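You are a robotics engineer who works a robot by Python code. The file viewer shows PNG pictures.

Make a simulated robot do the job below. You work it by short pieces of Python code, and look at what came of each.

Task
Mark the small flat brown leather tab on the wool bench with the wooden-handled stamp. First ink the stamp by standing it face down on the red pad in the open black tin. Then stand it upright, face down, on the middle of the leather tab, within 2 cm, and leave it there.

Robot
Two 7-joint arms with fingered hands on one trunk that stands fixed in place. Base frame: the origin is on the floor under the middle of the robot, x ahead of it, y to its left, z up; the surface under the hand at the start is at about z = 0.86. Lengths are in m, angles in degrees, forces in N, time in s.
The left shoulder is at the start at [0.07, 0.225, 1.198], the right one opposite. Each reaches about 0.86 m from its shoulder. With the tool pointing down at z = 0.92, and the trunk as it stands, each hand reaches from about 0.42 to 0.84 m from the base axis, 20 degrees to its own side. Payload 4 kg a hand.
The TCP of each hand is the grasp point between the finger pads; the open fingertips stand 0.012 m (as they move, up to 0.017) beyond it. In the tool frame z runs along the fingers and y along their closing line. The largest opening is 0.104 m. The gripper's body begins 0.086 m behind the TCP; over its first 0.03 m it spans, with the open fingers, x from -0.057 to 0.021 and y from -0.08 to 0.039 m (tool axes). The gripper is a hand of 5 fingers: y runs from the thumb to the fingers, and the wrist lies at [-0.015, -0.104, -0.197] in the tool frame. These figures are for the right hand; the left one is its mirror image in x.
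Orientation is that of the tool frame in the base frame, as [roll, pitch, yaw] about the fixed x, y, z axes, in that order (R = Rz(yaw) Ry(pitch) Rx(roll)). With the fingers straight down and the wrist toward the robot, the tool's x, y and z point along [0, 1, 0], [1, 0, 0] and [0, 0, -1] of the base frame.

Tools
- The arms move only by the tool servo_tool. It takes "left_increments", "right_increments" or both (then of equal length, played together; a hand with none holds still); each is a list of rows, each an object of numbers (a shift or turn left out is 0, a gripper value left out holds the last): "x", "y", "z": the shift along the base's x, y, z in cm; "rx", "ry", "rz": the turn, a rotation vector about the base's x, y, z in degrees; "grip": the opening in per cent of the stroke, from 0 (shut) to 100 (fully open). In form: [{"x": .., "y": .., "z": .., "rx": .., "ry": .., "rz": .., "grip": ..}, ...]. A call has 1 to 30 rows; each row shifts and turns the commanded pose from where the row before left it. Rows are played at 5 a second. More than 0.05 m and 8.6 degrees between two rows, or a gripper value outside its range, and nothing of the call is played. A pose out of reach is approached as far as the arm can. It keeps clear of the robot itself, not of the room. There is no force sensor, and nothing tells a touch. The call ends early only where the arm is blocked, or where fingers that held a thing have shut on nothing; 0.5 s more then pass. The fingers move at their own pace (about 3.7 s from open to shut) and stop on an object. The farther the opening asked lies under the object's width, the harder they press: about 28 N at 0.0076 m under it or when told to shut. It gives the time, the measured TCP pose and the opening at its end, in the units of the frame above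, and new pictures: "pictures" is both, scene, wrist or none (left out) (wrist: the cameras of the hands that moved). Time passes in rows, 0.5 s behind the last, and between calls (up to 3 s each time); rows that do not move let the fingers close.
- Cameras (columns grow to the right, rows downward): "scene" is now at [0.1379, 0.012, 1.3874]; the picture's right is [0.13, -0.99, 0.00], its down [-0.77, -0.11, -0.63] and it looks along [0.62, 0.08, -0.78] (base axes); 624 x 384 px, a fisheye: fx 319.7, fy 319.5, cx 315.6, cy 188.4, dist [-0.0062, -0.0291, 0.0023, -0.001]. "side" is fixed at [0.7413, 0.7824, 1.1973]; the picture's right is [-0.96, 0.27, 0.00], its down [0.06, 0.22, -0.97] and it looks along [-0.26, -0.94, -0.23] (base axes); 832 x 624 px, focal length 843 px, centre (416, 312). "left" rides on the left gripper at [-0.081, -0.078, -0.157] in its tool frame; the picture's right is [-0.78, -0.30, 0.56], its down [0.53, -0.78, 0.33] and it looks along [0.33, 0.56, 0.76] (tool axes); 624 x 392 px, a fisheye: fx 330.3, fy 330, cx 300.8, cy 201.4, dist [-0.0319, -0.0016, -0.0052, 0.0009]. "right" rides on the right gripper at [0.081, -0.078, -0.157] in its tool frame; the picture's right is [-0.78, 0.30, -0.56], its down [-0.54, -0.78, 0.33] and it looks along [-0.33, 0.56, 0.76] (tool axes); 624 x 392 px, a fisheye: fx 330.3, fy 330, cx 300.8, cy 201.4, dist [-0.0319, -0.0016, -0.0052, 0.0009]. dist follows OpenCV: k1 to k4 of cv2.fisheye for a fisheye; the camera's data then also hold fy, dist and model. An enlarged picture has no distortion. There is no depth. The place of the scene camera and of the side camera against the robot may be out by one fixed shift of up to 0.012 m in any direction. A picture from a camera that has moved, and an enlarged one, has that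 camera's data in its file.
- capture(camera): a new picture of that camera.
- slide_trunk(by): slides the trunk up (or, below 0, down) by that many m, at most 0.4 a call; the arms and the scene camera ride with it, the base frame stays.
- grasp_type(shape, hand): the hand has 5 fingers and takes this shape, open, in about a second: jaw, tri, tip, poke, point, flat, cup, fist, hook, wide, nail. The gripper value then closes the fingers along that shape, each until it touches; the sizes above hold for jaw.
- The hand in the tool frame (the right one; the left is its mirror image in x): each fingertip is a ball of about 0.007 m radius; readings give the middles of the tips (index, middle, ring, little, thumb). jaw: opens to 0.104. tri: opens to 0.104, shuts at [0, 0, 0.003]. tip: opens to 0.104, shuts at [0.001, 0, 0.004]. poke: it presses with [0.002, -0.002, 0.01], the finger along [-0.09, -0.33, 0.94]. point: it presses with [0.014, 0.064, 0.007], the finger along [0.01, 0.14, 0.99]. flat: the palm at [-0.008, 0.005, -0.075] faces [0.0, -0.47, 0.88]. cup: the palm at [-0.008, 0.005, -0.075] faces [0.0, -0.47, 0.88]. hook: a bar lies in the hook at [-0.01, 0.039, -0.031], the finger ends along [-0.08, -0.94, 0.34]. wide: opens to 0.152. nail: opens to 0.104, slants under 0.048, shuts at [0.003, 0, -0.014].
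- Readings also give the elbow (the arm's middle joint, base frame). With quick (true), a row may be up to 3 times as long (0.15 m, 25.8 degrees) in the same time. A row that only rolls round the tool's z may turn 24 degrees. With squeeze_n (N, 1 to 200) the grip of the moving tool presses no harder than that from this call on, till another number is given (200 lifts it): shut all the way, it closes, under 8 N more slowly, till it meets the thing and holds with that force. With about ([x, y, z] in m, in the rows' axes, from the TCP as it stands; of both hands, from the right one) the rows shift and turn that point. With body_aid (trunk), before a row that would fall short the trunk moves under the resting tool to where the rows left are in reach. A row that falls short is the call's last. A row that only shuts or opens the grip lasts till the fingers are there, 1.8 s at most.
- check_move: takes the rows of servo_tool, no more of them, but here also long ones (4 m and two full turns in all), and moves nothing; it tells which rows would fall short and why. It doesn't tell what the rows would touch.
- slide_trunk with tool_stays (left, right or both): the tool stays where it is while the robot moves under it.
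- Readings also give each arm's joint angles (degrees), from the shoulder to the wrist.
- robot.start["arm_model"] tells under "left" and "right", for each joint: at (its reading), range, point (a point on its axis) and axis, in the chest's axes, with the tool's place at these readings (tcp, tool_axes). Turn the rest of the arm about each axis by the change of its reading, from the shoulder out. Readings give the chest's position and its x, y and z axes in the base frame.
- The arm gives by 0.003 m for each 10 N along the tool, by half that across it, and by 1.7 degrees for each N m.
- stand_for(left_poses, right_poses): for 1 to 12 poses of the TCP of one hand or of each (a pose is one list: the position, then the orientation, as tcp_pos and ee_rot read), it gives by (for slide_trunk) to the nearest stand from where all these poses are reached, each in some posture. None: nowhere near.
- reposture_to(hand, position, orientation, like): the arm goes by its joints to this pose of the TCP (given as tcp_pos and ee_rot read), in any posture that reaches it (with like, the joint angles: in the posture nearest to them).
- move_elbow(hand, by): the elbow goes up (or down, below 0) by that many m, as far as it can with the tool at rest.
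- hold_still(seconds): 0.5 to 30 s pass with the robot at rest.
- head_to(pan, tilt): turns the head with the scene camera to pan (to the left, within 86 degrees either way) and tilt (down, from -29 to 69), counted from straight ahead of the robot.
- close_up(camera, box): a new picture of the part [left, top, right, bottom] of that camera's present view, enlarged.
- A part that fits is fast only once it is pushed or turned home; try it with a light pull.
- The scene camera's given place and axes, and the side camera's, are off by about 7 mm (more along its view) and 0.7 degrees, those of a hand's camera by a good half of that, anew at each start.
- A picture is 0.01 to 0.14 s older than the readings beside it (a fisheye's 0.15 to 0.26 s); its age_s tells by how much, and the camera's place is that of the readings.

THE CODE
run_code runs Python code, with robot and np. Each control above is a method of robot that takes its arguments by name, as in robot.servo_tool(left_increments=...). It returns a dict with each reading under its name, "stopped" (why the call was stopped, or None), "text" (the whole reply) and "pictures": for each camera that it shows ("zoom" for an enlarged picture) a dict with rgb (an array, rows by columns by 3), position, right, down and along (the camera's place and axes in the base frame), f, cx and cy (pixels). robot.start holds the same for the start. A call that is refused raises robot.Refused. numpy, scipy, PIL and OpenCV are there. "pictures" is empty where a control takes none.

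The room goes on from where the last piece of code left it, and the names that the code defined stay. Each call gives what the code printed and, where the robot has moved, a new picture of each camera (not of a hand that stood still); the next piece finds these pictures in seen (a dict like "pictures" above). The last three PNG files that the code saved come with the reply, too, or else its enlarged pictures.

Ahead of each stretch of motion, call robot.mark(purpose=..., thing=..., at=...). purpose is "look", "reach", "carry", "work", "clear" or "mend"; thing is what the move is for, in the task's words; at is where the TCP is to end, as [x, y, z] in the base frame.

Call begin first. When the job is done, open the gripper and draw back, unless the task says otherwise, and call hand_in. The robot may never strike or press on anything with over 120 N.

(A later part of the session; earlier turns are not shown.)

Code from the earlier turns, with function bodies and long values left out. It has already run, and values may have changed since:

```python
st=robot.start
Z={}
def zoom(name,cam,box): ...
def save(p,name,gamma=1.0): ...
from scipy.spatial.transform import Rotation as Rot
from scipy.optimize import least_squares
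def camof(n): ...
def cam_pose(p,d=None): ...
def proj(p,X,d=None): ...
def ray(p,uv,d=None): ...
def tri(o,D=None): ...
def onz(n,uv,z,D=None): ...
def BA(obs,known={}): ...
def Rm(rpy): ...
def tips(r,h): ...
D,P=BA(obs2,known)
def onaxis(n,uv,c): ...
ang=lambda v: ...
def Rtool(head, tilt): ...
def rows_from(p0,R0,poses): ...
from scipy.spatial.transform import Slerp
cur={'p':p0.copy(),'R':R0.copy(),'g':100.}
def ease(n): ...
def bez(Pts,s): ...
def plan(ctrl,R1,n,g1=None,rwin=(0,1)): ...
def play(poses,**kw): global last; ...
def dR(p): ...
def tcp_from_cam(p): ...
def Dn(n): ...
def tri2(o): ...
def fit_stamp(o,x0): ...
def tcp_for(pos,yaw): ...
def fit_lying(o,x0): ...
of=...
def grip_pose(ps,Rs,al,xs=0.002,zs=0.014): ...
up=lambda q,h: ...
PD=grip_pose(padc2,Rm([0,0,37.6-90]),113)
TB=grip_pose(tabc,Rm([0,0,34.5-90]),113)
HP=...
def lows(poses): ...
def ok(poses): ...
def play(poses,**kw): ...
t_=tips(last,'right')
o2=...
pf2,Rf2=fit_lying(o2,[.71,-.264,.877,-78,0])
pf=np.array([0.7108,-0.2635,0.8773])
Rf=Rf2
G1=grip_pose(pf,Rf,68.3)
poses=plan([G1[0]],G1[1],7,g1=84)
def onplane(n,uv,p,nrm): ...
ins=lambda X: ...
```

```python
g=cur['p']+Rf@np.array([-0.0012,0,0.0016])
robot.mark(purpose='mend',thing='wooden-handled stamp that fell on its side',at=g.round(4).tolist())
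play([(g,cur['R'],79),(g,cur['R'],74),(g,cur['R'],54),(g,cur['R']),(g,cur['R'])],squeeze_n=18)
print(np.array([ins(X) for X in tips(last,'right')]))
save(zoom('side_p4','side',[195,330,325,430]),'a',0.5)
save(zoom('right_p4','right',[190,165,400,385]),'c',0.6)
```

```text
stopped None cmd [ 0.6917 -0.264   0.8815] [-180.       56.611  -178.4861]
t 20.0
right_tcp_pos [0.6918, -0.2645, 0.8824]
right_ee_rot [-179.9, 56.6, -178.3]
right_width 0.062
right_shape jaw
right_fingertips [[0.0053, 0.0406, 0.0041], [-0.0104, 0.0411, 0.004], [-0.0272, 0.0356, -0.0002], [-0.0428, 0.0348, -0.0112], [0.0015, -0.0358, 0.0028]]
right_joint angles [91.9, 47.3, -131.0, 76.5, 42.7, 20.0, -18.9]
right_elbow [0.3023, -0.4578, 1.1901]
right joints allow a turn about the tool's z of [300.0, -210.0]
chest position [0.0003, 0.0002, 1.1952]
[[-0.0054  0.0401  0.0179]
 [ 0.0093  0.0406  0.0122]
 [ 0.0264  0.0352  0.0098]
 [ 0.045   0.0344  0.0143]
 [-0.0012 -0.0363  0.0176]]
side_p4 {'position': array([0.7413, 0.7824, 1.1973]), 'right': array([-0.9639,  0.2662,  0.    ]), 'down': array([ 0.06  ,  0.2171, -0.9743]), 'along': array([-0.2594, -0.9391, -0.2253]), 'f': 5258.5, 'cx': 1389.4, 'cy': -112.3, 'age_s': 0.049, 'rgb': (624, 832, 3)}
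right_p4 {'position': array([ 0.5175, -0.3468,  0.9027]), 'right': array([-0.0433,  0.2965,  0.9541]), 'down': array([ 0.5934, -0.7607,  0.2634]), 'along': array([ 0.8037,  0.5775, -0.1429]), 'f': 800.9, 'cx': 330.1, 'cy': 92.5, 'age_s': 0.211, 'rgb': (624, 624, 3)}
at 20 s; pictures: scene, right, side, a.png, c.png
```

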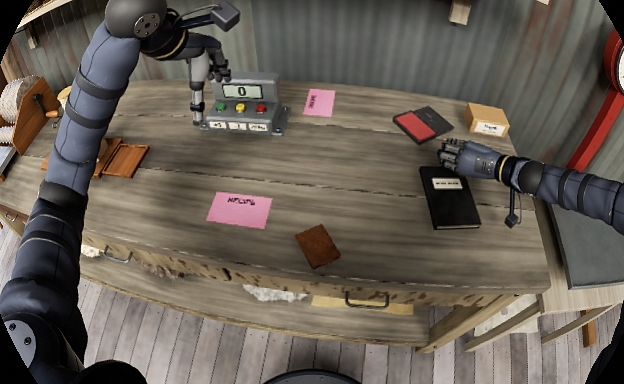

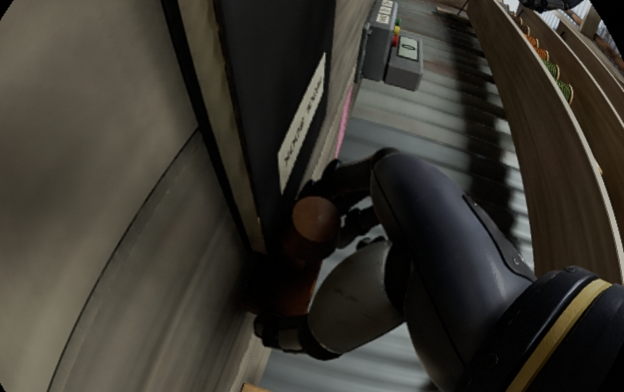

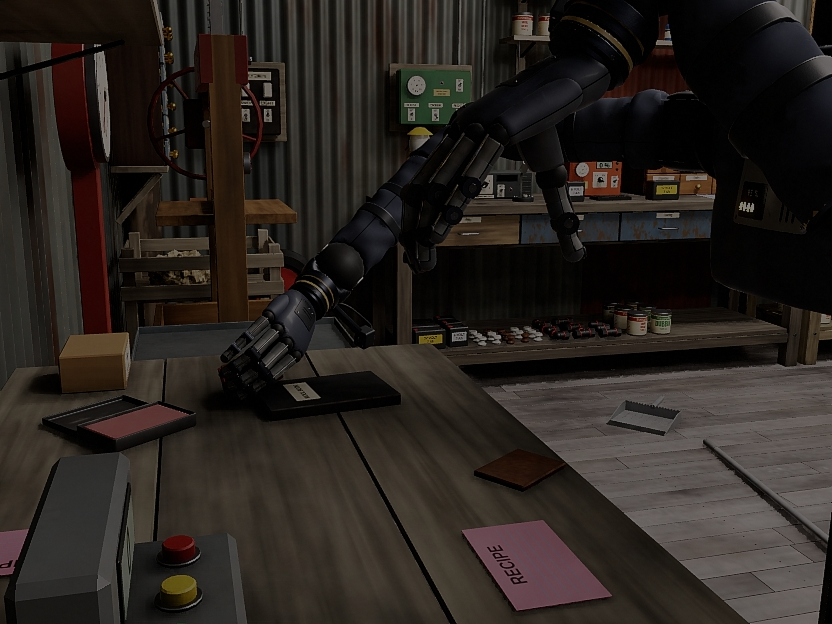

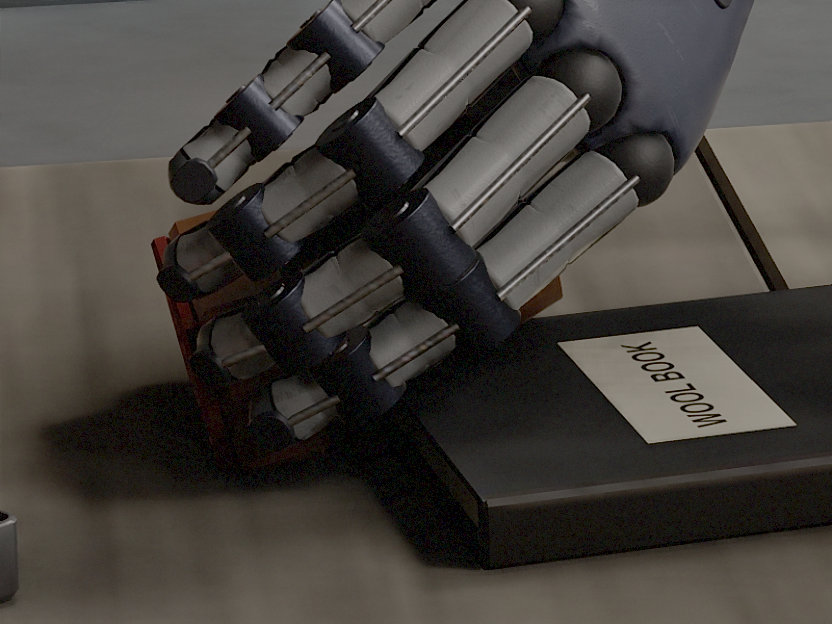

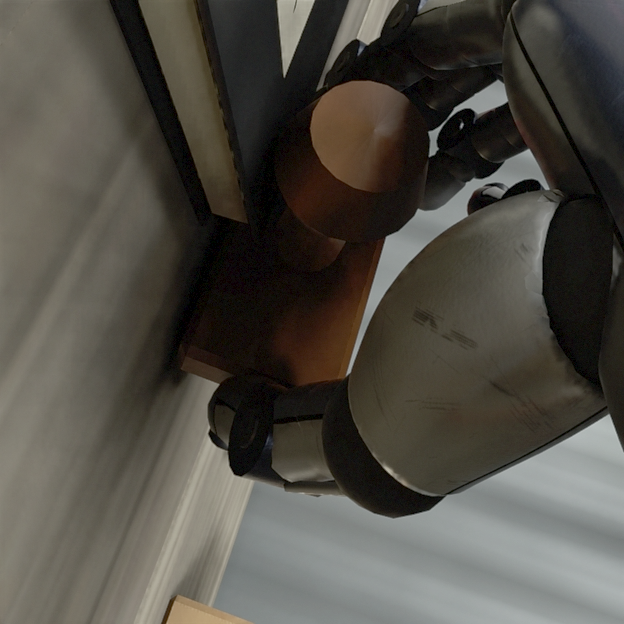

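```python
tgt=cur['p']+[0.0,0.003,0.04]
robot.mark(purpose='mend',thing='wooden-handled stamp, lift it to stand it upright',at=tgt.round(4).tolist())
poses=plan([tgt],cur['R'],7)
play(poses)
save(zoom('side_p5','side',[185,300,325,420]),'a',0.5)
save(zoom('right_p5','right',[190,165,400,385]),'c',0.55)
```

```text
stopped None cmd [ 0.6917 -0.261   0.9215] [-180.       56.611  -178.4861]
t 21.7
right_tcp_pos [0.6911, -0.2613, 0.9231]
right_ee_rot [-179.9, 56.6, -178.4]
right_width 0.0618
right_shape jaw
right_fingertips [[0.0053, 0.0406, 0.0041], [-0.0104, 0.0411, 0.004], [-0.0272, 0.0356, -0.0002], [-0.0414, 0.0378, -0.0114], [0.0015, -0.0358, 0.0028]]
right_joint angles [98.6, 49.0, -132.7, 81.1, 36.5, 17.4, -10.7]
right_elbow [0.2985, -0.4658, 1.2142]
right joints allow a turn about the tool's z of [300.0, -210.0]
chest position [-0.0007, -0.0002, 1.1952]
side_p5 {'position': array([0.7413, 0.7824, 1.1973]), 'right': array([-0.9639,  0.2662,  0.    ]), 'down': array([ 0.06  ,  0.2171, -0.9743]), 'along': array([-0.2594, -0.9391, -0.2253]), 'f': 4382.1, 'cx': 1253.2, 'cy': 62.4, 'age_s': 0.041, 'rgb': (624, 832, 3)}
right_p5 {'position': array([ 0.5168, -0.3448,  0.9434]), 'right': array([-0.0454,  0.296 ,  0.9541]), 'down': array([ 0.5938, -0.7601,  0.264 ]), 'along': array([ 0.8033,  0.5785, -0.1413]), 'f': 800.9, 'cx': 330.1, 'cy': 92.5, 'age_s': 0.203, 'rgb': (624, 624, 3)}
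at 22 s; pictures: scene, right, side, a.png, c.png
```

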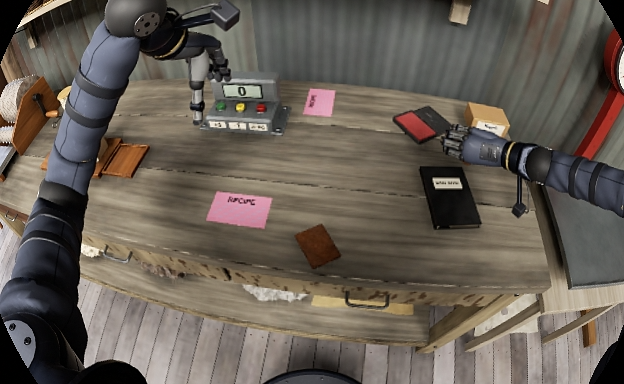

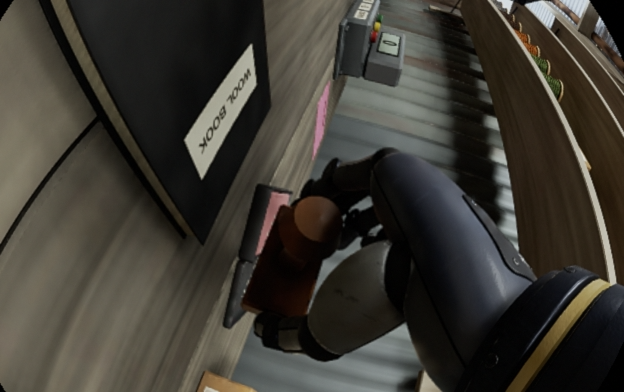

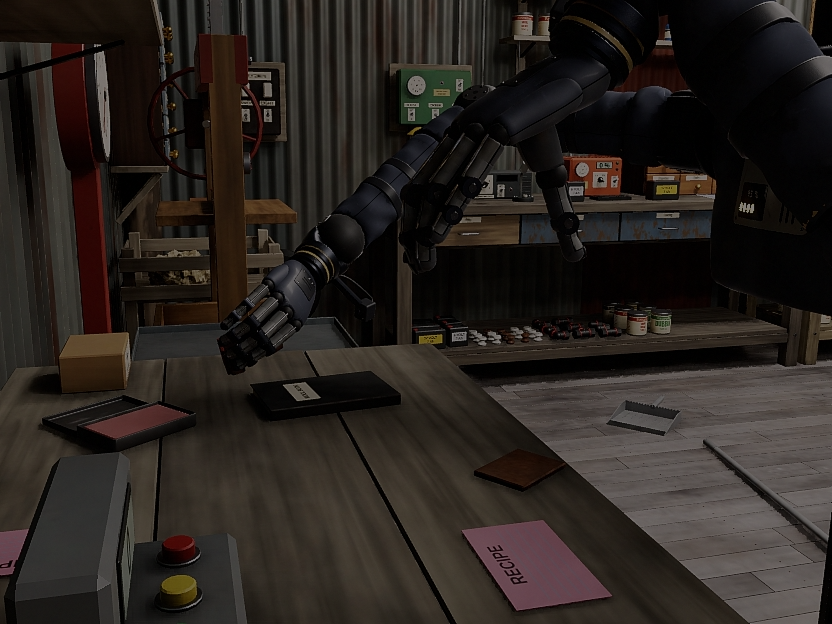

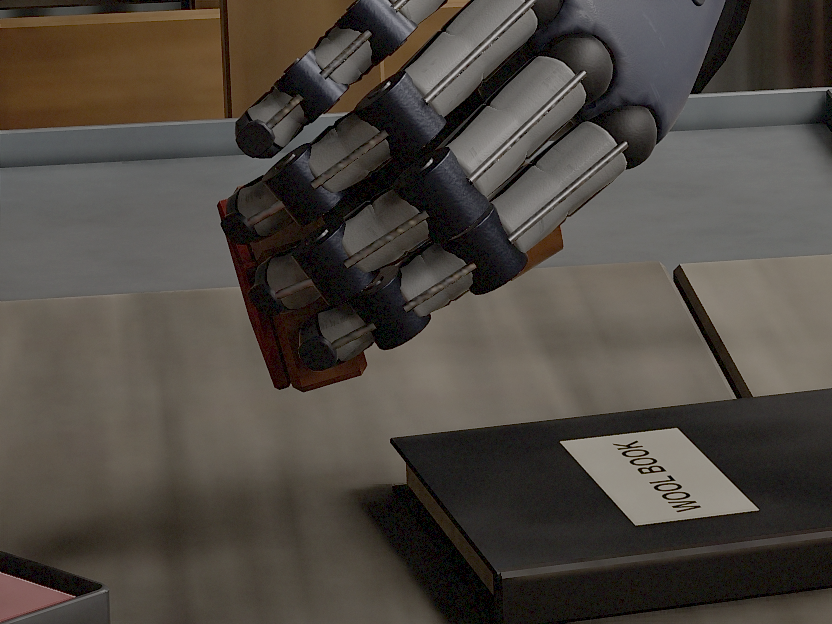

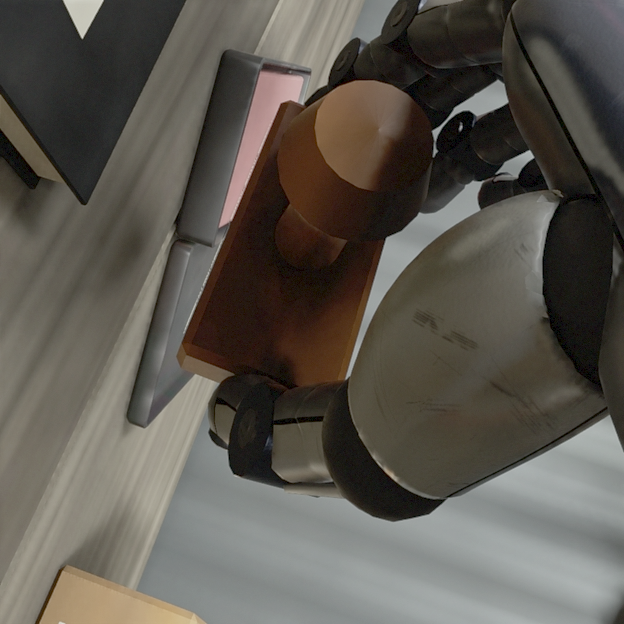

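```python
xh=fit_stamp({'side_p5':{'NL':(367,369)},'right_p5':{'k':(381,130),'NR':(194,346),'NL':(300,104)}},list(pf+[0,0.005,0.04])+[0,-78,1])
pt,Rt=np.array(last['right_tcp_pos']),cur['R'].copy()
R_ts=Rt.T@Rf; p_ts=Rt.T@(pf+np.array([-0.001,0.002,0])-np.array([0.6918,-0.2645,0.8824]))
print(p_ts,Rt.T@(xh[:3]-pt),Rot.from_matrix(Rf.T@Rm(xh[3:])).as_rotvec(degrees=True))
stand=np.array([0.66,-0.06,0.860])
ps1,Rs1=tcp_for(stand+[0,0,0.015],38-90)
poses=plan([cur['p']+[-0.005,0.04,0.025],ps1+[0,-0.02,0.06],ps1],Rs1,22,rwin=(0,0.97))
lows(poses); print(np.degrees(Rot.from_matrix(Rs1@cur['R'].T).magnitude()))
if ok(poses):
    robot.mark(purpose='mend',thing='wooden-handled stamp, stand it upright on the bench',at=(ps1-[0,0,0.015]).round(4).tolist())
    play(poses)
def zoom_at(name,cam,X,half):
    p=robot.capture(camera=cam)['pictures'][cam]; u=proj(p,X); h,w=p['rgb'].shape[:2]
    hx=half*(4/3 if cam=='side' else 1)
    return zoom(name,cam,[int(max(0,u[0]-hx)),int(max(0,u[1]-half)),int(min(w,u[0]+hx)),int(min(h,u[1]+half))])
def views(tag,X):
    save(zoom_at('side_'+tag,'side',X-np.array([0,0,0.008]),55),'a',0.5)
    save(zoom_at('scene_'+tag,'scene',X,34),'b',0.75)
    save(zoom('right_'+tag,'right',[180,155,400,385]),'c',0.6)
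views('s1',stand+[0,0,0.04])
```

```text
[  0.7094  -0.2544   0.9188   0.662  -77.5869   2.2448] rms mm 0.97
[-0.0057  0.0025  0.0179] [-0.0066  0.0064  0.0177] [1.3768 0.7249 0.1484]
cam lowest [ 0.5091 -0.3482  0.9429] last [ 0.5816 -0.1002  1.0785]
ix lowest [ 0.7012 -0.021   0.8932] last [ 0.7012 -0.021   0.8932]
ring lowest [ 0.7221 -0.0462  0.8834] last [ 0.7221 -0.0462  0.8834]
lit lowest [ 0.7327 -0.0645  0.8955] last [ 0.7327 -0.0645  0.8955]
th lowest [ 0.6111 -0.099   0.8919] last [ 0.6111 -0.099   0.8919]
wrist lowest [ 0.5385 -0.3679  1.0437] last [ 0.6303 -0.195   1.0712]
92.35838553855871
every row is in reach
stopped None cmd [ 0.6588 -0.0626  0.8937] [-180.   -21.7  128. ]
t 26.6
right_tcp_pos [0.6593, -0.0622, 0.8945]
right_ee_rot [180.0, -21.4, 127.9]
right_width 0.0626
right_shape jaw
right_fingertips [[0.0053, 0.0406, 0.0041], [-0.0104, 0.0411, 0.004], [-0.0272, 0.0356, -0.0002], [-0.0414, 0.0378, -0.0114], [-0.0003, -0.0361, 0.003]]
right_joint angles [98.3, 17.9, -136.3, 60.6, -9.6, 30.3, 142.8]
right_elbow [0.3869, -0.3143, 1.2285]
right joints allow a turn about the tool's z of [10.0, -40.0]
chest position [0.0006, 0.0008, 1.1965]
side_s1 {'position': array([0.7413, 0.7824, 1.1973]), 'right': array([-0.9639,  0.2662,  0.    ]), 'down': array([ 0.06  ,  0.2171, -0.9743]), 'along': array([-0.2594, -0.9391, -0.2253]), 'f': 4780.5, 'cx': 1210.2, 'cy': -278.0, 'age_s': 0.035, 'rgb': (624, 832, 3)}
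scene_s1 {'position': array([0.1378, 0.0121, 1.3862]), 'right': array([ 0.1348, -0.9909,  0.0001]), 'down': array([-0.7731, -0.1052, -0.6255]), 'along': array([ 0.6198,  0.0842, -0.7802]), 'f': 2327.8, 'cx': -169.2, 'cy': 628.5, 'age_s': 0.232, 'rgb': (624, 624, 3)}
right_s1 {'position': array([ 0.5851, -0.0968,  1.0717]), 'right': array([ 0.802 , -0.5497,  0.2337]), 'down': array([-0.3838, -0.7741, -0.5035]), 'along': array([ 0.4577,  0.3141, -0.8318]), 'f': 761.1, 'cx': 344.7, 'cy': 113.4, 'age_s': 0.197, 'rgb': (624, 624, 3)}
at 27 s; pictures: scene, right, side, a.png, b.png, c.png
```

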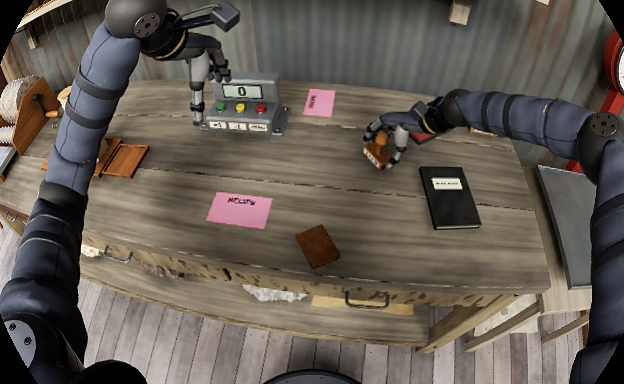

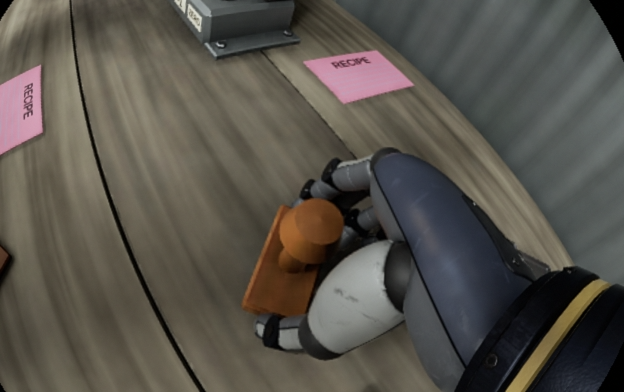

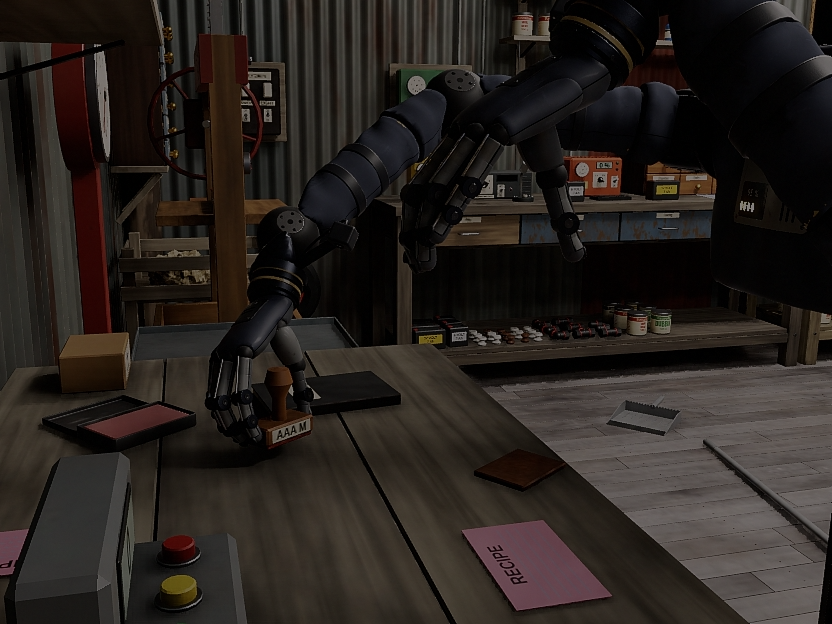

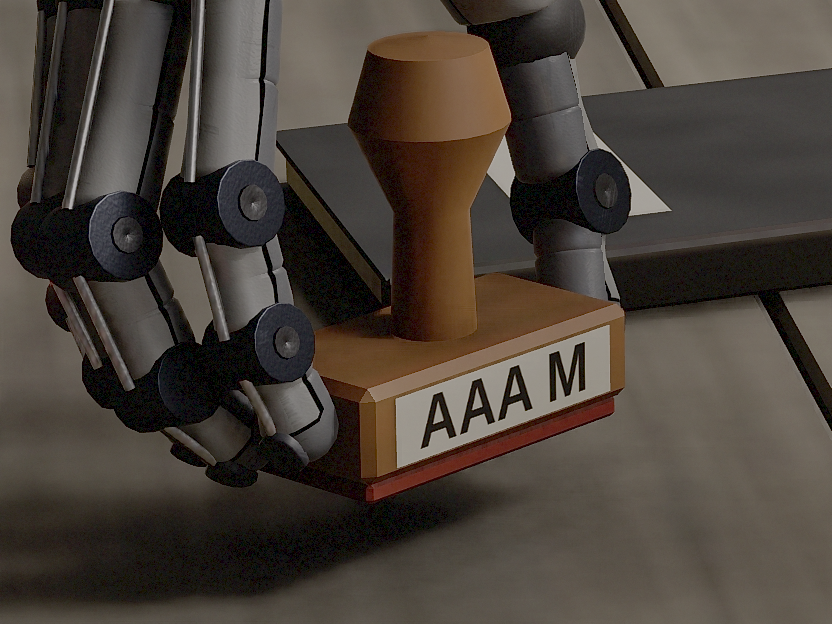

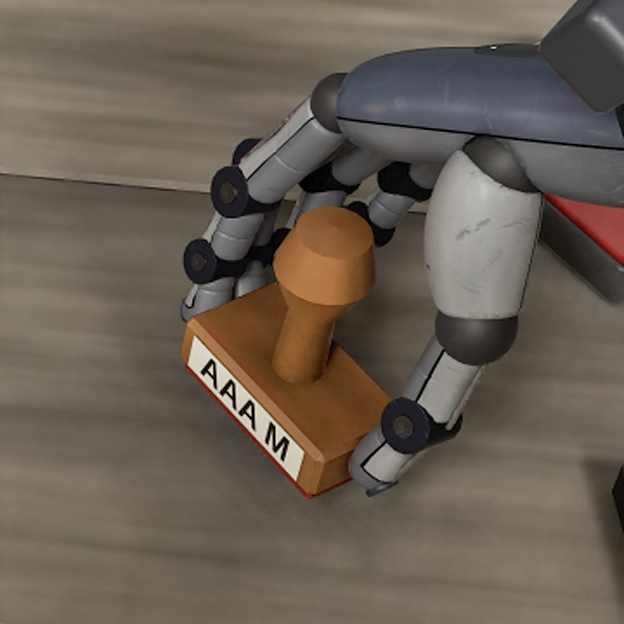

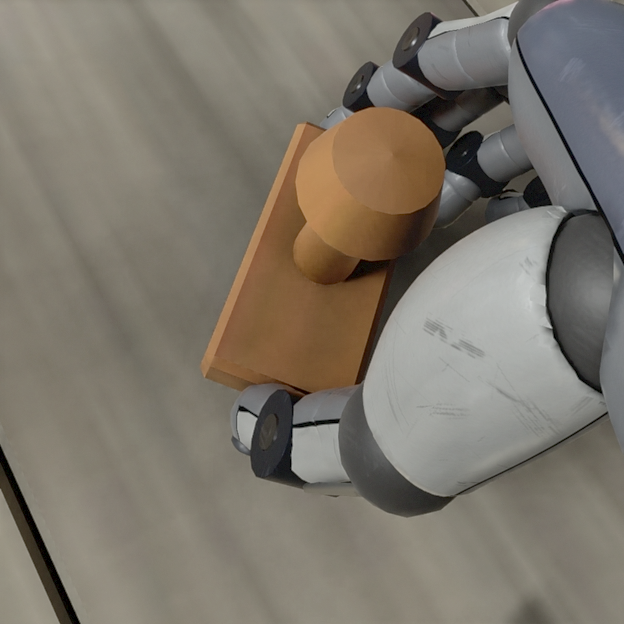

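```python
xs1=fit_stamp({'side_s1':{'k':(428,43),'NL':(367,388),'NR':(612,302),'FR':(497,273)},'scene_s1':{'k':(333,227),'NL':(196,319),'NR':(319,448)},'right_s1':{'k':(393,155),'NL':(308,125),'NR':(214,357)}},[.66,-.06,.875,0,0,-52])
print(tips(last,'right'))
Rst=Rm([0,0,xs1[5]]); sp=np.array([xs1[0],xs1[1],0.860])
seq=[(cur['p']-[0,0,0.015],cur['R'])]+[grip_pose(sp,Rst,a) for a in (75,82,89,96,103,108,113)]
S2=seq[-1]
seq+=[up(S2,.05),up(PD,.04),up(PD,-.004),up(PD,.04),up(TB,.05),TB,up(TB,.1)]
print(robot.check_move(right_increments=rows_from(cur['p'],cur['R'],seq))['text'])
```

```text
[  0.6605  -0.0592   0.8774   1.3817   0.6945 -52.1542] rms mm 0.63
[[ 0.6874 -0.0322  0.8926]
 [ 0.6968 -0.0434  0.887 ]
 [ 0.703  -0.0604  0.8848]
 [ 0.7154 -0.0727  0.89  ]
 [ 0.6303 -0.0837  0.8916]]
right hand would fall short: row 5, 6, 7, 8, 9, 10, 13, 14, 15 (row 5: joint 3, 7 at its end (1 is at the shoulder); short by 0.002 m and 7.0 degrees; another posture of the arm reaches the last pose; with body_aid the robot looks for a place from which the rows are in reach)
right fingertips at the last pose, as now bent (base frame): [[0.461, 0.074, 0.976], [0.47, 0.062, 0.983], [0.472, 0.047, 0.993], [0.479, 0.04, 1.01], [0.399, 0.027, 0.979]]
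at 27 s; pictures: scene, side
```

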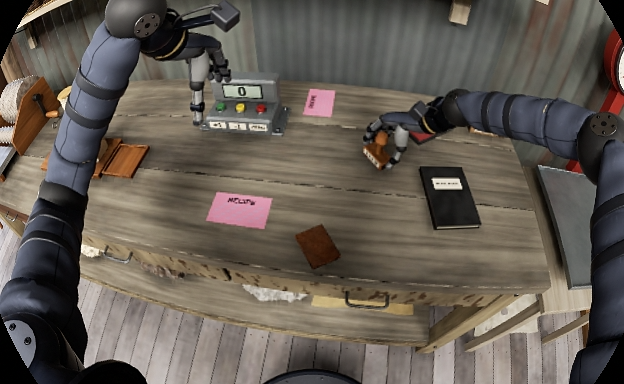

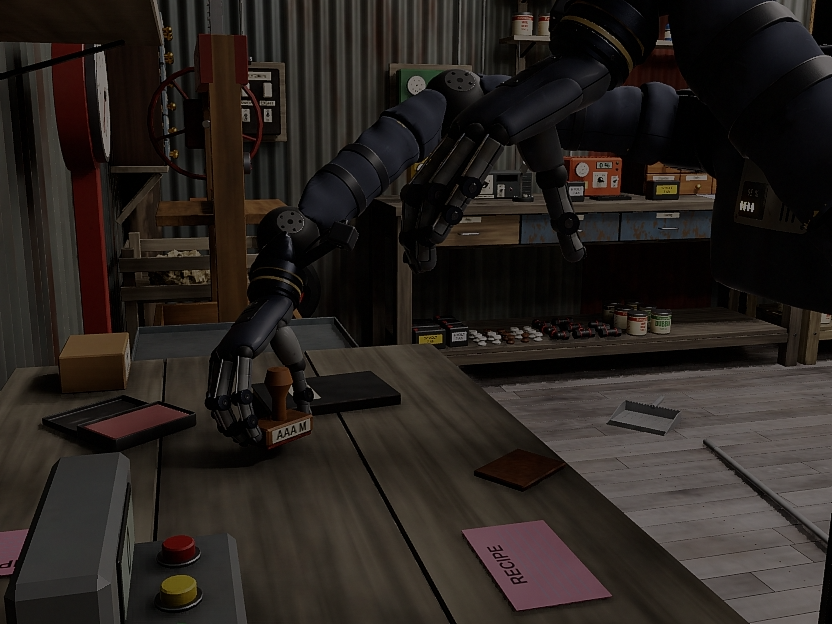

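```python
AM=st['arm_model']['right']; chest=np.array(last['chest position'])
def fk(q):
    R=np.eye(3);t=np.zeros(3);pts=[]
    for i in range(7):
        a=np.array(AM['axis'][i]);a/=np.linalg.norm(a);p=np.array(AM['point'][i])
        pts.append(R@p+t+chest)
        Ri=Rot.from_rotvec(a*np.radians(q[i]-AM['at'][i])).as_matrix()
        t=t+R@(p-Ri@p);R=R@Ri
    return R@np.array(AM['tcp'])+t+chest,R@np.array(AM['tool_axes']).T,np.array(pts)
lo,hi=np.array(AM['range']).T
def ik(p,R,q0,w=1e-5):
    def res(q):
        a,b,_=fk(q); return np.r_[a-p,0.3*Rot.from_matrix(b@R.T).as_rotvec(),w*(q-np.array(q0))]
    s=least_squares(res,np.clip(q0,lo+1,hi-1),bounds=(lo,hi),xtol=1e-12,ftol=1e-12,gtol=1e-14); return s.x,np.linalg.norm(s.fun[:6])
q=np.array(last['right_joint angles']); print(fk(q)[0],last['right_tcp_pos'])
qn=[80,15,-80,60,40,-50,20]
for nm,T in [('S2',S2),('PD',PD),('TB',TB)]:
    qq,e=ik(T[0],T[1],qn); print(nm,qq.round(),round(e,4),fk(qq)[2][3])
A=(cur['p']+[0,0,-0.016]+np.array([0.0,-0.01,0.105]),cur['R']); B=up(S2,0.105)
qa,_=ik(*A,q)
for like in ([80,15,-80,60,40,-50,20],[90,20,-100,70,60,-50,20],[70,10,-60,70,20,-60,40]):
    qb,e=ik(*B,like); print(qa.round(),qb.round(),e)
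    for s in np.linspace(0,1,9):
        p_,R_,pts=fk(qa+(qb-qa)*s); print(round(s,2),p_,'low',min((p_+R_@np.array(v))[2] for v in HP.values()).round(3),R_[:,2].round(2),R_[:,1].round(2))
```

```text
[ 0.6583 -0.0614  0.8951] [0.6593, -0.0622, 0.8945]
S2 [ 72.  22. -86.  82.  37. -59.  27.] 0.0 [ 0.3682 -0.3297  1.0994]
PD [ 75.  10. -72.  30.  60. -42. -22.] 0.0 [ 0.3887 -0.2604  1.1152]
TB [ 64.  10. -92. 115.  21. -98.  57.] 0.0 [ 0.366  -0.2641  1.0541]
[ 109.   20. -138.   65.  -10.   36.  148.] [ 81.  24. -83.  87.  47. -68.  23.] 1.0972573891237182e-06
0.0 [ 0.6588 -0.0726  0.9827] low 0.972 [-0.23  0.29 -0.93] [0.79 0.62 0.  ]
0.12 [ 0.6822 -0.0227  0.9961] low 0.979 [-0.02  0.4  -0.92] [0.74 0.63 0.25]
0.25 [0.705  0.0086 1.0127] low 0.985 [ 0.18  0.45 -0.88] [0.69 0.58 0.44]
0.38 [0.7245 0.0212 1.0257] low 0.992 [ 0.35  0.42 -0.84] [0.66 0.52 0.54]
0.5 [0.7368 0.018  1.0302] low 0.994 [ 0.47  0.32 -0.82] [0.67 0.48 0.57]
0.62 [0.738  0.0039 1.0246] low 0.992 [ 0.51  0.17 -0.84] [0.71 0.47 0.52]
0.75 [ 0.7253 -0.0158  1.0113] low 0.985 [ 0.47 -0.   -0.88] [0.77 0.49 0.41]
0.88 [ 0.6984 -0.0371  0.995 ] low 0.979 [ 0.37 -0.16 -0.91] [0.81 0.54 0.23]
1.0 [ 0.6597 -0.0583  0.9814] low 0.976 [ 0.24 -0.31 -0.92] [ 0.79  0.61 -0.  ]
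[ 109.   20. -138.   65.  -10.   36.  148.] [  94.   23. -100.   87.   55.  -59.   31.] 1.093698556028516e-06
0.0 [ 0.6588 -0.0726  0.9827] low 0.972 [-0.23  0.29 -0.93] [0.79 0.62 0.  ]
0.12 [ 0.6819 -0.0325  0.9985] low 0.983 [-0.04  0.38 -0.92] [0.75 0.62 0.23]
0.25 [ 0.7043 -0.0077  1.0149] low 0.989 [ 0.15  0.43 -0.89] [0.71 0.58 0.4 ]
0.38 [0.723  0.0023 1.0267] low 0.995 [ 0.31  0.4  -0.86] [0.69 0.53 0.49]
0.5 [ 0.7346 -0.0001  1.0303] low 0.997 [ 0.42  0.31 -0.85] [0.69 0.5  0.52]
0.62 [ 0.7356 -0.011   1.0247] low 0.994 [ 0.47  0.17 -0.87] [0.73 0.49 0.48]
0.75 [ 0.7236 -0.0262  1.0117] low 0.987 [ 0.44  0.01 -0.9 ] [0.77 0.51 0.38]
0.88 [ 0.6977 -0.0425  0.9956] low 0.981 [ 0.36 -0.15 -0.92] [0.8  0.55 0.22]
1.0 [ 0.6597 -0.0583  0.9814] low 0.976 [ 0.24 -0.31 -0.92] [ 0.79  0.61 -0.  ]
[ 109.   20. -138.   65.  -10.   36.  148.] [ 71.  21. -67.  87.  39. -75.  15.] 1.011350979656419e-06
0.0 [ 0.6588 -0.0726  0.9827] low 0.972 [-0.23  0.29 -0.93] [0.79 0.62 0.  ]
0.12 [ 0.681  -0.0114  0.994 ] low 0.976 [-0.01  0.4  -0.91] [0.72 0.64 0.27]
0.25 [0.7027 0.0285 1.0116] low 0.982 [ 0.21  0.46 -0.86] [0.66 0.59 0.47]
0.38 [0.722  0.0455 1.027 ] low 0.991 [ 0.39  0.43 -0.81] [0.62 0.52 0.58]
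0.5 [0.735  0.0425 1.0338] low 0.996 [ 0.51  0.33 -0.79] [0.63 0.48 0.61]
0.62 [0.737  0.025  1.0292] low 0.994 [ 0.55  0.17 -0.82] [0.68 0.47 0.56]
0.75 [ 0.725  -0.0004  1.0153] low 0.987 [ 0.5  -0.01 -0.86] [0.76 0.49 0.43]
0.88 [ 0.6983 -0.029   0.9974] low 0.981 [ 0.39 -0.17 -0.91] [0.81 0.54 0.24]
1.0 [ 0.6597 -0.0583  0.9814] low 0.976 [ 0.24 -0.31 -0.92] [0.79 0.61 0.  ]
at 27 s; pictures: none, as the robot has not moved
```

```python
Rc=Rot.from_rotvec(Rst[:,1]*np.radians(-1.8)).as_matrix()@cur['R']
tgt=cur['p']+[0,0,-0.0163]
robot.mark(purpose='mend',thing='wooden-handled stamp, stand it upright on the bench',at=tgt.round(4).tolist())
poses=plan([tgt],Rc,6)+[(tgt,Rc),(tgt,Rc,86)]
if ok(poses): play(poses)
views('s2',stand+[0,0,0.035])
```

```text
every row is in reach
stopped None cmd [ 0.6588 -0.0626  0.8774] [-179.9949  -19.9     127.9982]
t 29.0
right_tcp_pos [0.6591, -0.0613, 0.8769]
right_ee_rot [-180.0, -19.8, 127.9]
right_width 0.0914
right_shape jaw
right_fingertips [[0.0058, 0.0518, 0.0038], [-0.0109, 0.0514, 0.0032], [-0.0265, 0.052, -0.0005], [-0.0418, 0.0525, -0.0162], [0.0, -0.0526, 0.0035]]
right_joint angles [96.8, 17.2, -136.7, 60.1, -10.2, 28.3, 142.0]
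right_elbow [0.3894, -0.3103, 1.2202]
right joints allow a turn about the tool's z of [10.0, -40.0]
chest position [0.0006, 0.0007, 1.1965]
side_s2 {'position': array([0.7413, 0.7824, 1.1973]), 'right': array([-0.9639,  0.2662,  0.    ]), 'down': array([ 0.06  ,  0.2171, -0.9743]), 'along': array([-0.2594, -0.9391, -0.2253]), 'f': 4780.5, 'cx': 1210.2, 'cy': -306.3, 'age_s': 0.04, 'rgb': (624, 832, 3)}
scene_s2 {'position': array([0.1379, 0.0121, 1.3862]), 'right': array([ 0.1348, -0.9909,  0.    ]), 'down': array([-0.7731, -0.1052, -0.6255]), 'along': array([ 0.6198,  0.0843, -0.7802]), 'f': 2327.8, 'cx': -169.2, 'cy': 620.7, 'age_s': 0.237, 'rgb': (624, 624, 3)}
right_s2 {'position': array([ 0.5829, -0.0914,  1.0546]), 'right': array([ 0.7984, -0.5415,  0.2634]), 'down': array([-0.3707, -0.7867, -0.4936]), 'along': array([ 0.4745,  0.2964, -0.8288]), 'f': 761.1, 'cx': 344.7, 'cy': 113.4, 'age_s': 0.202, 'rgb': (624, 624, 3)}
at 29 s; pictures: scene, right, side, a.png, b.png, c.png
```

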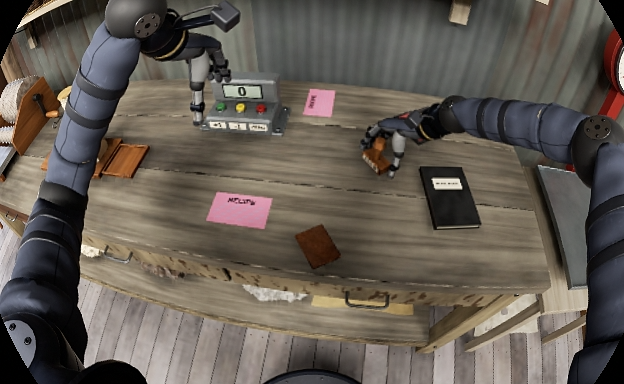

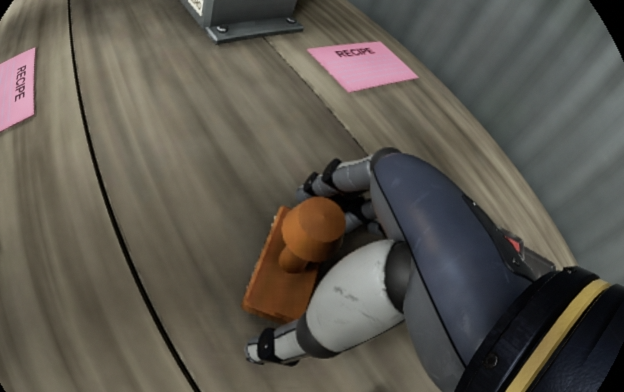

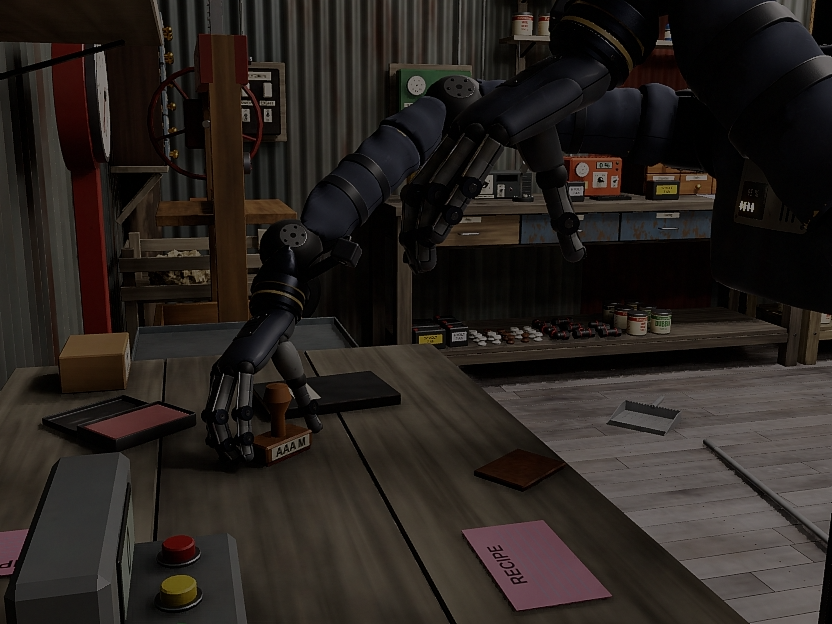

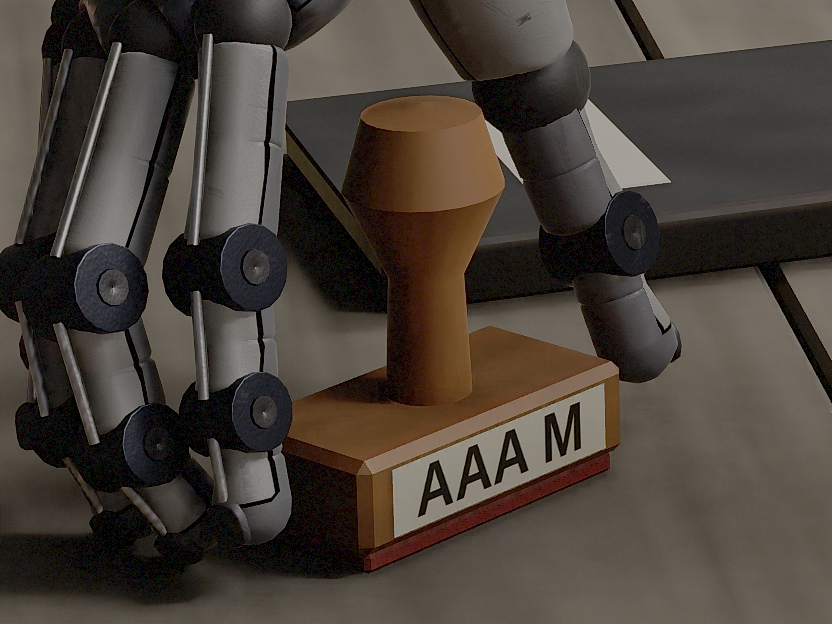

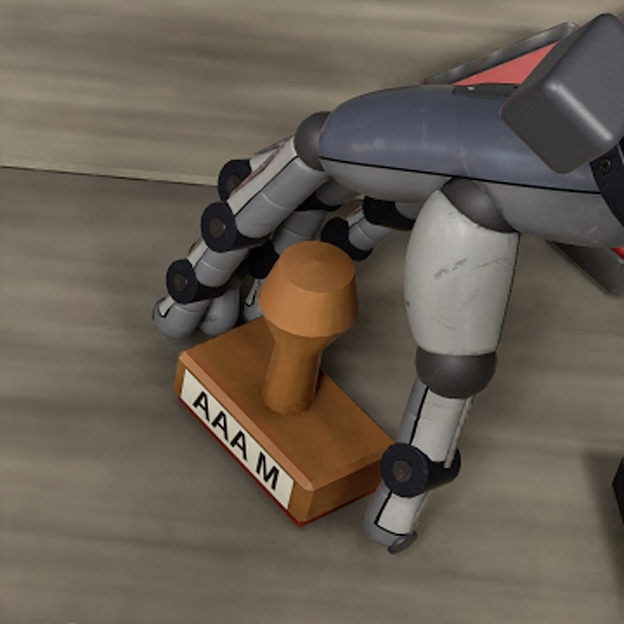

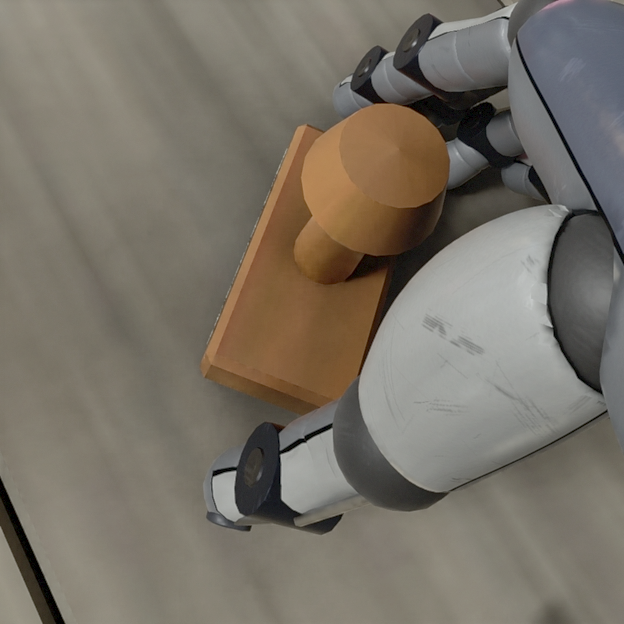

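```python
xs2=fit_stamp({'side_s2':{'k':(422,109),'NL':(364,460),'NR':(608,362),'FR':(490,327)},'scene_s2':{'k':(319,263),'NL':(188,350),'NR':(310,478)},'right_s2':{'k':(400,150),'NL':(308,125),'NR':(214,358)}},[.66,-.06,.86,0,0,-52])
Rst=Rm([0,0,xs2[5]]); sp=np.array([xs2[0],xs2[1],0.860])
S2=grip_pose(sp,Rst,113,xs=0.003,zs=0.0135)
A=cur['p']+[0.006,-0.008,0.105]
poses=plan([cur['p']+[0,0,0.05],A],cur['R'],8)
if ok(poses):
    robot.mark(purpose='mend',thing='wooden-handled stamp, new grip that reaches the pad',at=S2[0].round(4).tolist())
    play(poses)
    if not last['stopped']:
        B=up(S2,0.105); qb,e=ik(*B,[85,18,-90,70,50,-55,25]); print(qb)
        last=robot.reposture_to(hand='right',position=B[0].tolist(),orientation=Rot.from_matrix(B[1]).as_euler('xyz',degrees=True).tolist(),like=qb.round(1).tolist())
        print(last['text']); print(B[0])
        cur['p'],cur['R']=B[0].copy(),B[1]
```

```text
[  0.6619  -0.0586   0.8601   0.5327  -0.1613 -51.7835] rms mm 0.86
every row is in reach
stopped None cmd [ 0.6648 -0.0706  0.9824] [-179.9949  -19.9     127.9982]
t 31.1
right_tcp_pos [0.6643, -0.0701, 0.9841]
right_ee_rot [-180.0, -19.8, 127.9]
right_width 0.0913
right_shape jaw
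right_fingertips [[0.0058, 0.0518, 0.0038], [-0.0109, 0.0514, 0.0032], [-0.0265, 0.052, -0.0005], [-0.0418, 0.0525, -0.0162], [0.0, -0.0526, 0.0035]]
right_joint angles [109.9, 18.5, -139.6, 64.5, -9.7, 34.7, 148.4]
right_elbow [0.3704, -0.3184, 1.2879]
right joints allow a turn about the tool's z of [10.0, -40.0]
chest position [0.0007, 0.0007, 1.1965]
[ 87.5269  23.7786 -91.3879  86.259   51.2571 -63.1542  26.3659]
t: 34.1
left_tcp_pos: [0.5325, 0.2342, 1.1154]
left_ee_rot: [-179.9, 0.0, 90.0]
left_width: 0.104
left_shape: jaw
left_fingertips: [[-0.006, 0.0577, 0.0031], [0.0104, 0.0595, 0.0035], [0.0272, 0.0602, -0.0003], [0.0427, 0.057, -0.0196], [0.0, -0.0582, 0.0021]]
left_joint angles: [62.5, 40.4, -29.5, 115.1, 50.9, -111.7, 41.4]
left_elbow: [0.3048, 0.431, 1.0919]
right_tcp_pos: [0.6615, -0.0574, 0.9796]
right_ee_rot: [180.0, 23.2, 128.1]
right_width: 0.0913
right_shape: jaw
right_fingertips: [[0.0058, 0.0518, 0.0038], [-0.0109, 0.0514, 0.0032], [-0.0265, 0.052, -0.0005], [-0.0418, 0.0525, -0.0162], [0.0, -0.0526, 0.0035]]
right_joint angles: [85.5, 23.6, -88.5, 86.3, 49.6, -64.9, 25.3]
right_elbow: [0.3775, -0.3385, 1.1686]
trunk travel left (down, up): [-0.691, 0.249]
chest position: [0.0007, 0.0006, 1.1963]
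chest axes: [[1.0, 0.0, -0.0002], [0.0, 1.0, 0.0], [0.0002, 0.0, 1.0]]
head pan, tilt: [7.7, 51.3]
[ 0.6618 -0.0585  0.9809]
at 34 s; pictures: scene, right, side
```

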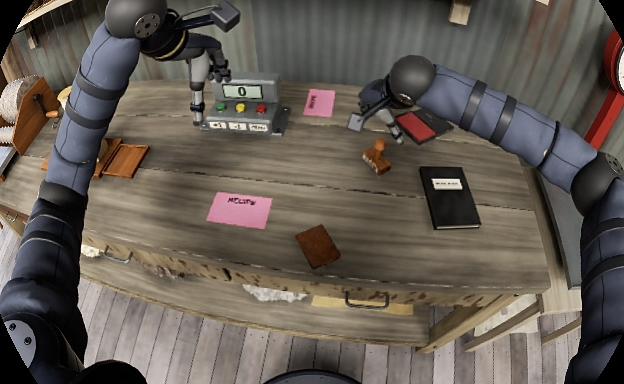

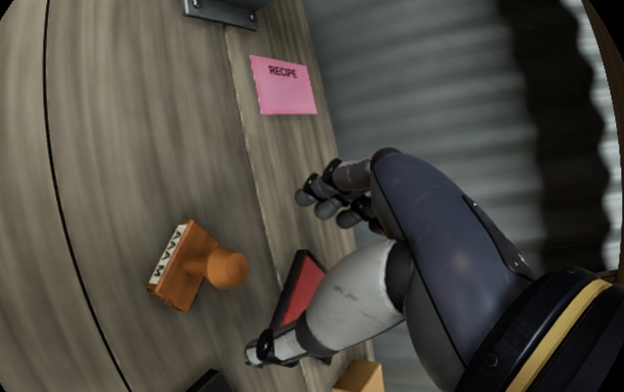

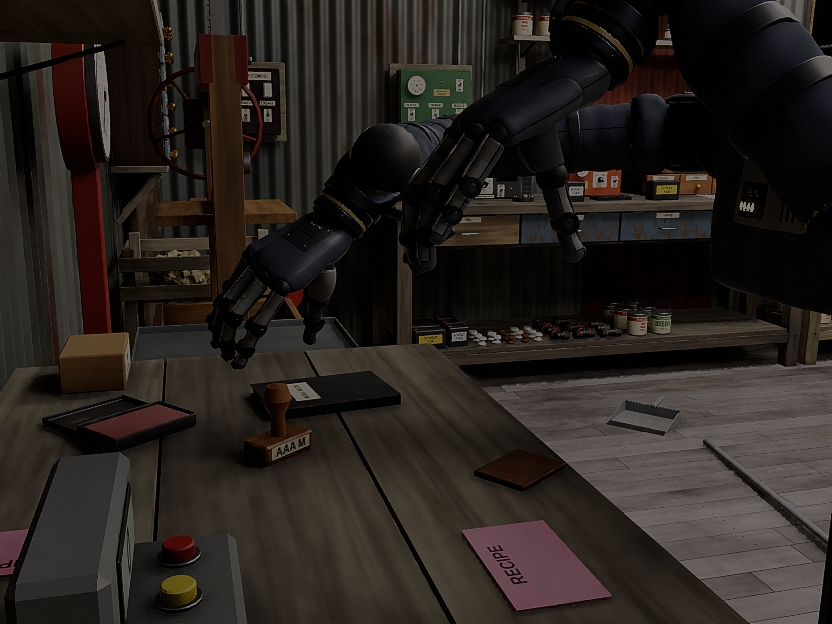

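```python
def lin(A,B,n):
    sl=Slerp([0,1],Rot.from_matrix([A[1],B[1]])); return [(A[0]+(B[0]-A[0])*s,sl(s).as_matrix()) for s in np.arange(1,n+1)/n]
seq=[up(S2,.05),S2,up(S2,.05)]+lin(up(S2,.05),up(PD,.04),5)+[up(PD,-.004),up(PD,.04)]+lin(up(PD,.04),up(TB,.05),12)+[TB,up(TB,.05),up(TB,.1)]
if ok(seq):
    robot.mark(purpose='mend',thing='wooden-handled stamp, new grip that reaches the pad',at=S2[0].round(4).tolist())
    play(plan([S2[0]],S2[1],10))
    views('s3',sp+[0,0,0.04])
    ins=lambda X:Rst.T@(X-sp)
    print(np.array([ins(X) for X in tips(last,'right')]))
```

```text
every row is in reach
stopped None cmd [ 0.6618 -0.0585  0.8759] [180.      23.     128.2165]
t 36.5
right_tcp_pos [0.662, -0.0585, 0.8753]
right_ee_rot [180.0, 23.0, 128.1]
right_width 0.0913
right_shape jaw
right_fingertips [[0.0058, 0.0518, 0.0038], [-0.0109, 0.0514, 0.0032], [-0.0265, 0.052, -0.0005], [-0.0418, 0.0525, -0.0162], [0.0, -0.0526, 0.0035]]
right_joint angles [75.8, 21.8, -92.5, 81.1, 39.4, -56.4, 29.7]
right_elbow [0.3738, -0.3285, 1.1157]
right joints allow a turn about the tool's z of [110.0, -80.0]
chest position [0.0007, 0.0008, 1.1966]
side_s3 {'position': array([0.7413, 0.7824, 1.1973]), 'right': array([-0.9639,  0.2662,  0.    ]), 'down': array([ 0.06  ,  0.2171, -0.9743]), 'along': array([-0.2594, -0.9391, -0.2253]), 'f': 4769.6, 'cx': 1216.9, 'cy': -282.3, 'age_s': 0.028, 'rgb': (624, 832, 3)}
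scene_s3 {'position': array([0.1379, 0.0122, 1.3863]), 'right': array([ 0.1348, -0.9909,  0.0001]), 'down': array([-0.7731, -0.1052, -0.6255]), 'along': array([ 0.6198,  0.0842, -0.7802]), 'f': 2327.8, 'cx': -161.4, 'cy': 635.8, 'age_s': 0.225, 'rgb': (624, 624, 3)}
right_s3 {'position': array([0.5164, 0.0003, 0.9892]), 'right': array([ 0.5391, -0.2063,  0.8166]), 'down': array([-0.2252, -0.9696, -0.0962]), 'along': array([ 0.8116, -0.1321, -0.5691]), 'f': 761.1, 'cx': 344.7, 'cy': 113.4, 'age_s': 0.224, 'rgb': (624, 624, 3)}
[[-0.0038  0.052   0.0095]
 [ 0.0114  0.0515  0.0166]
 [ 0.0243  0.0521  0.0261]
 [ 0.0322  0.0526  0.0465]
 [ 0.0012 -0.0524  0.0121]]
at 36 s; pictures: scene, right, side, a.png, b.png, c.png
```

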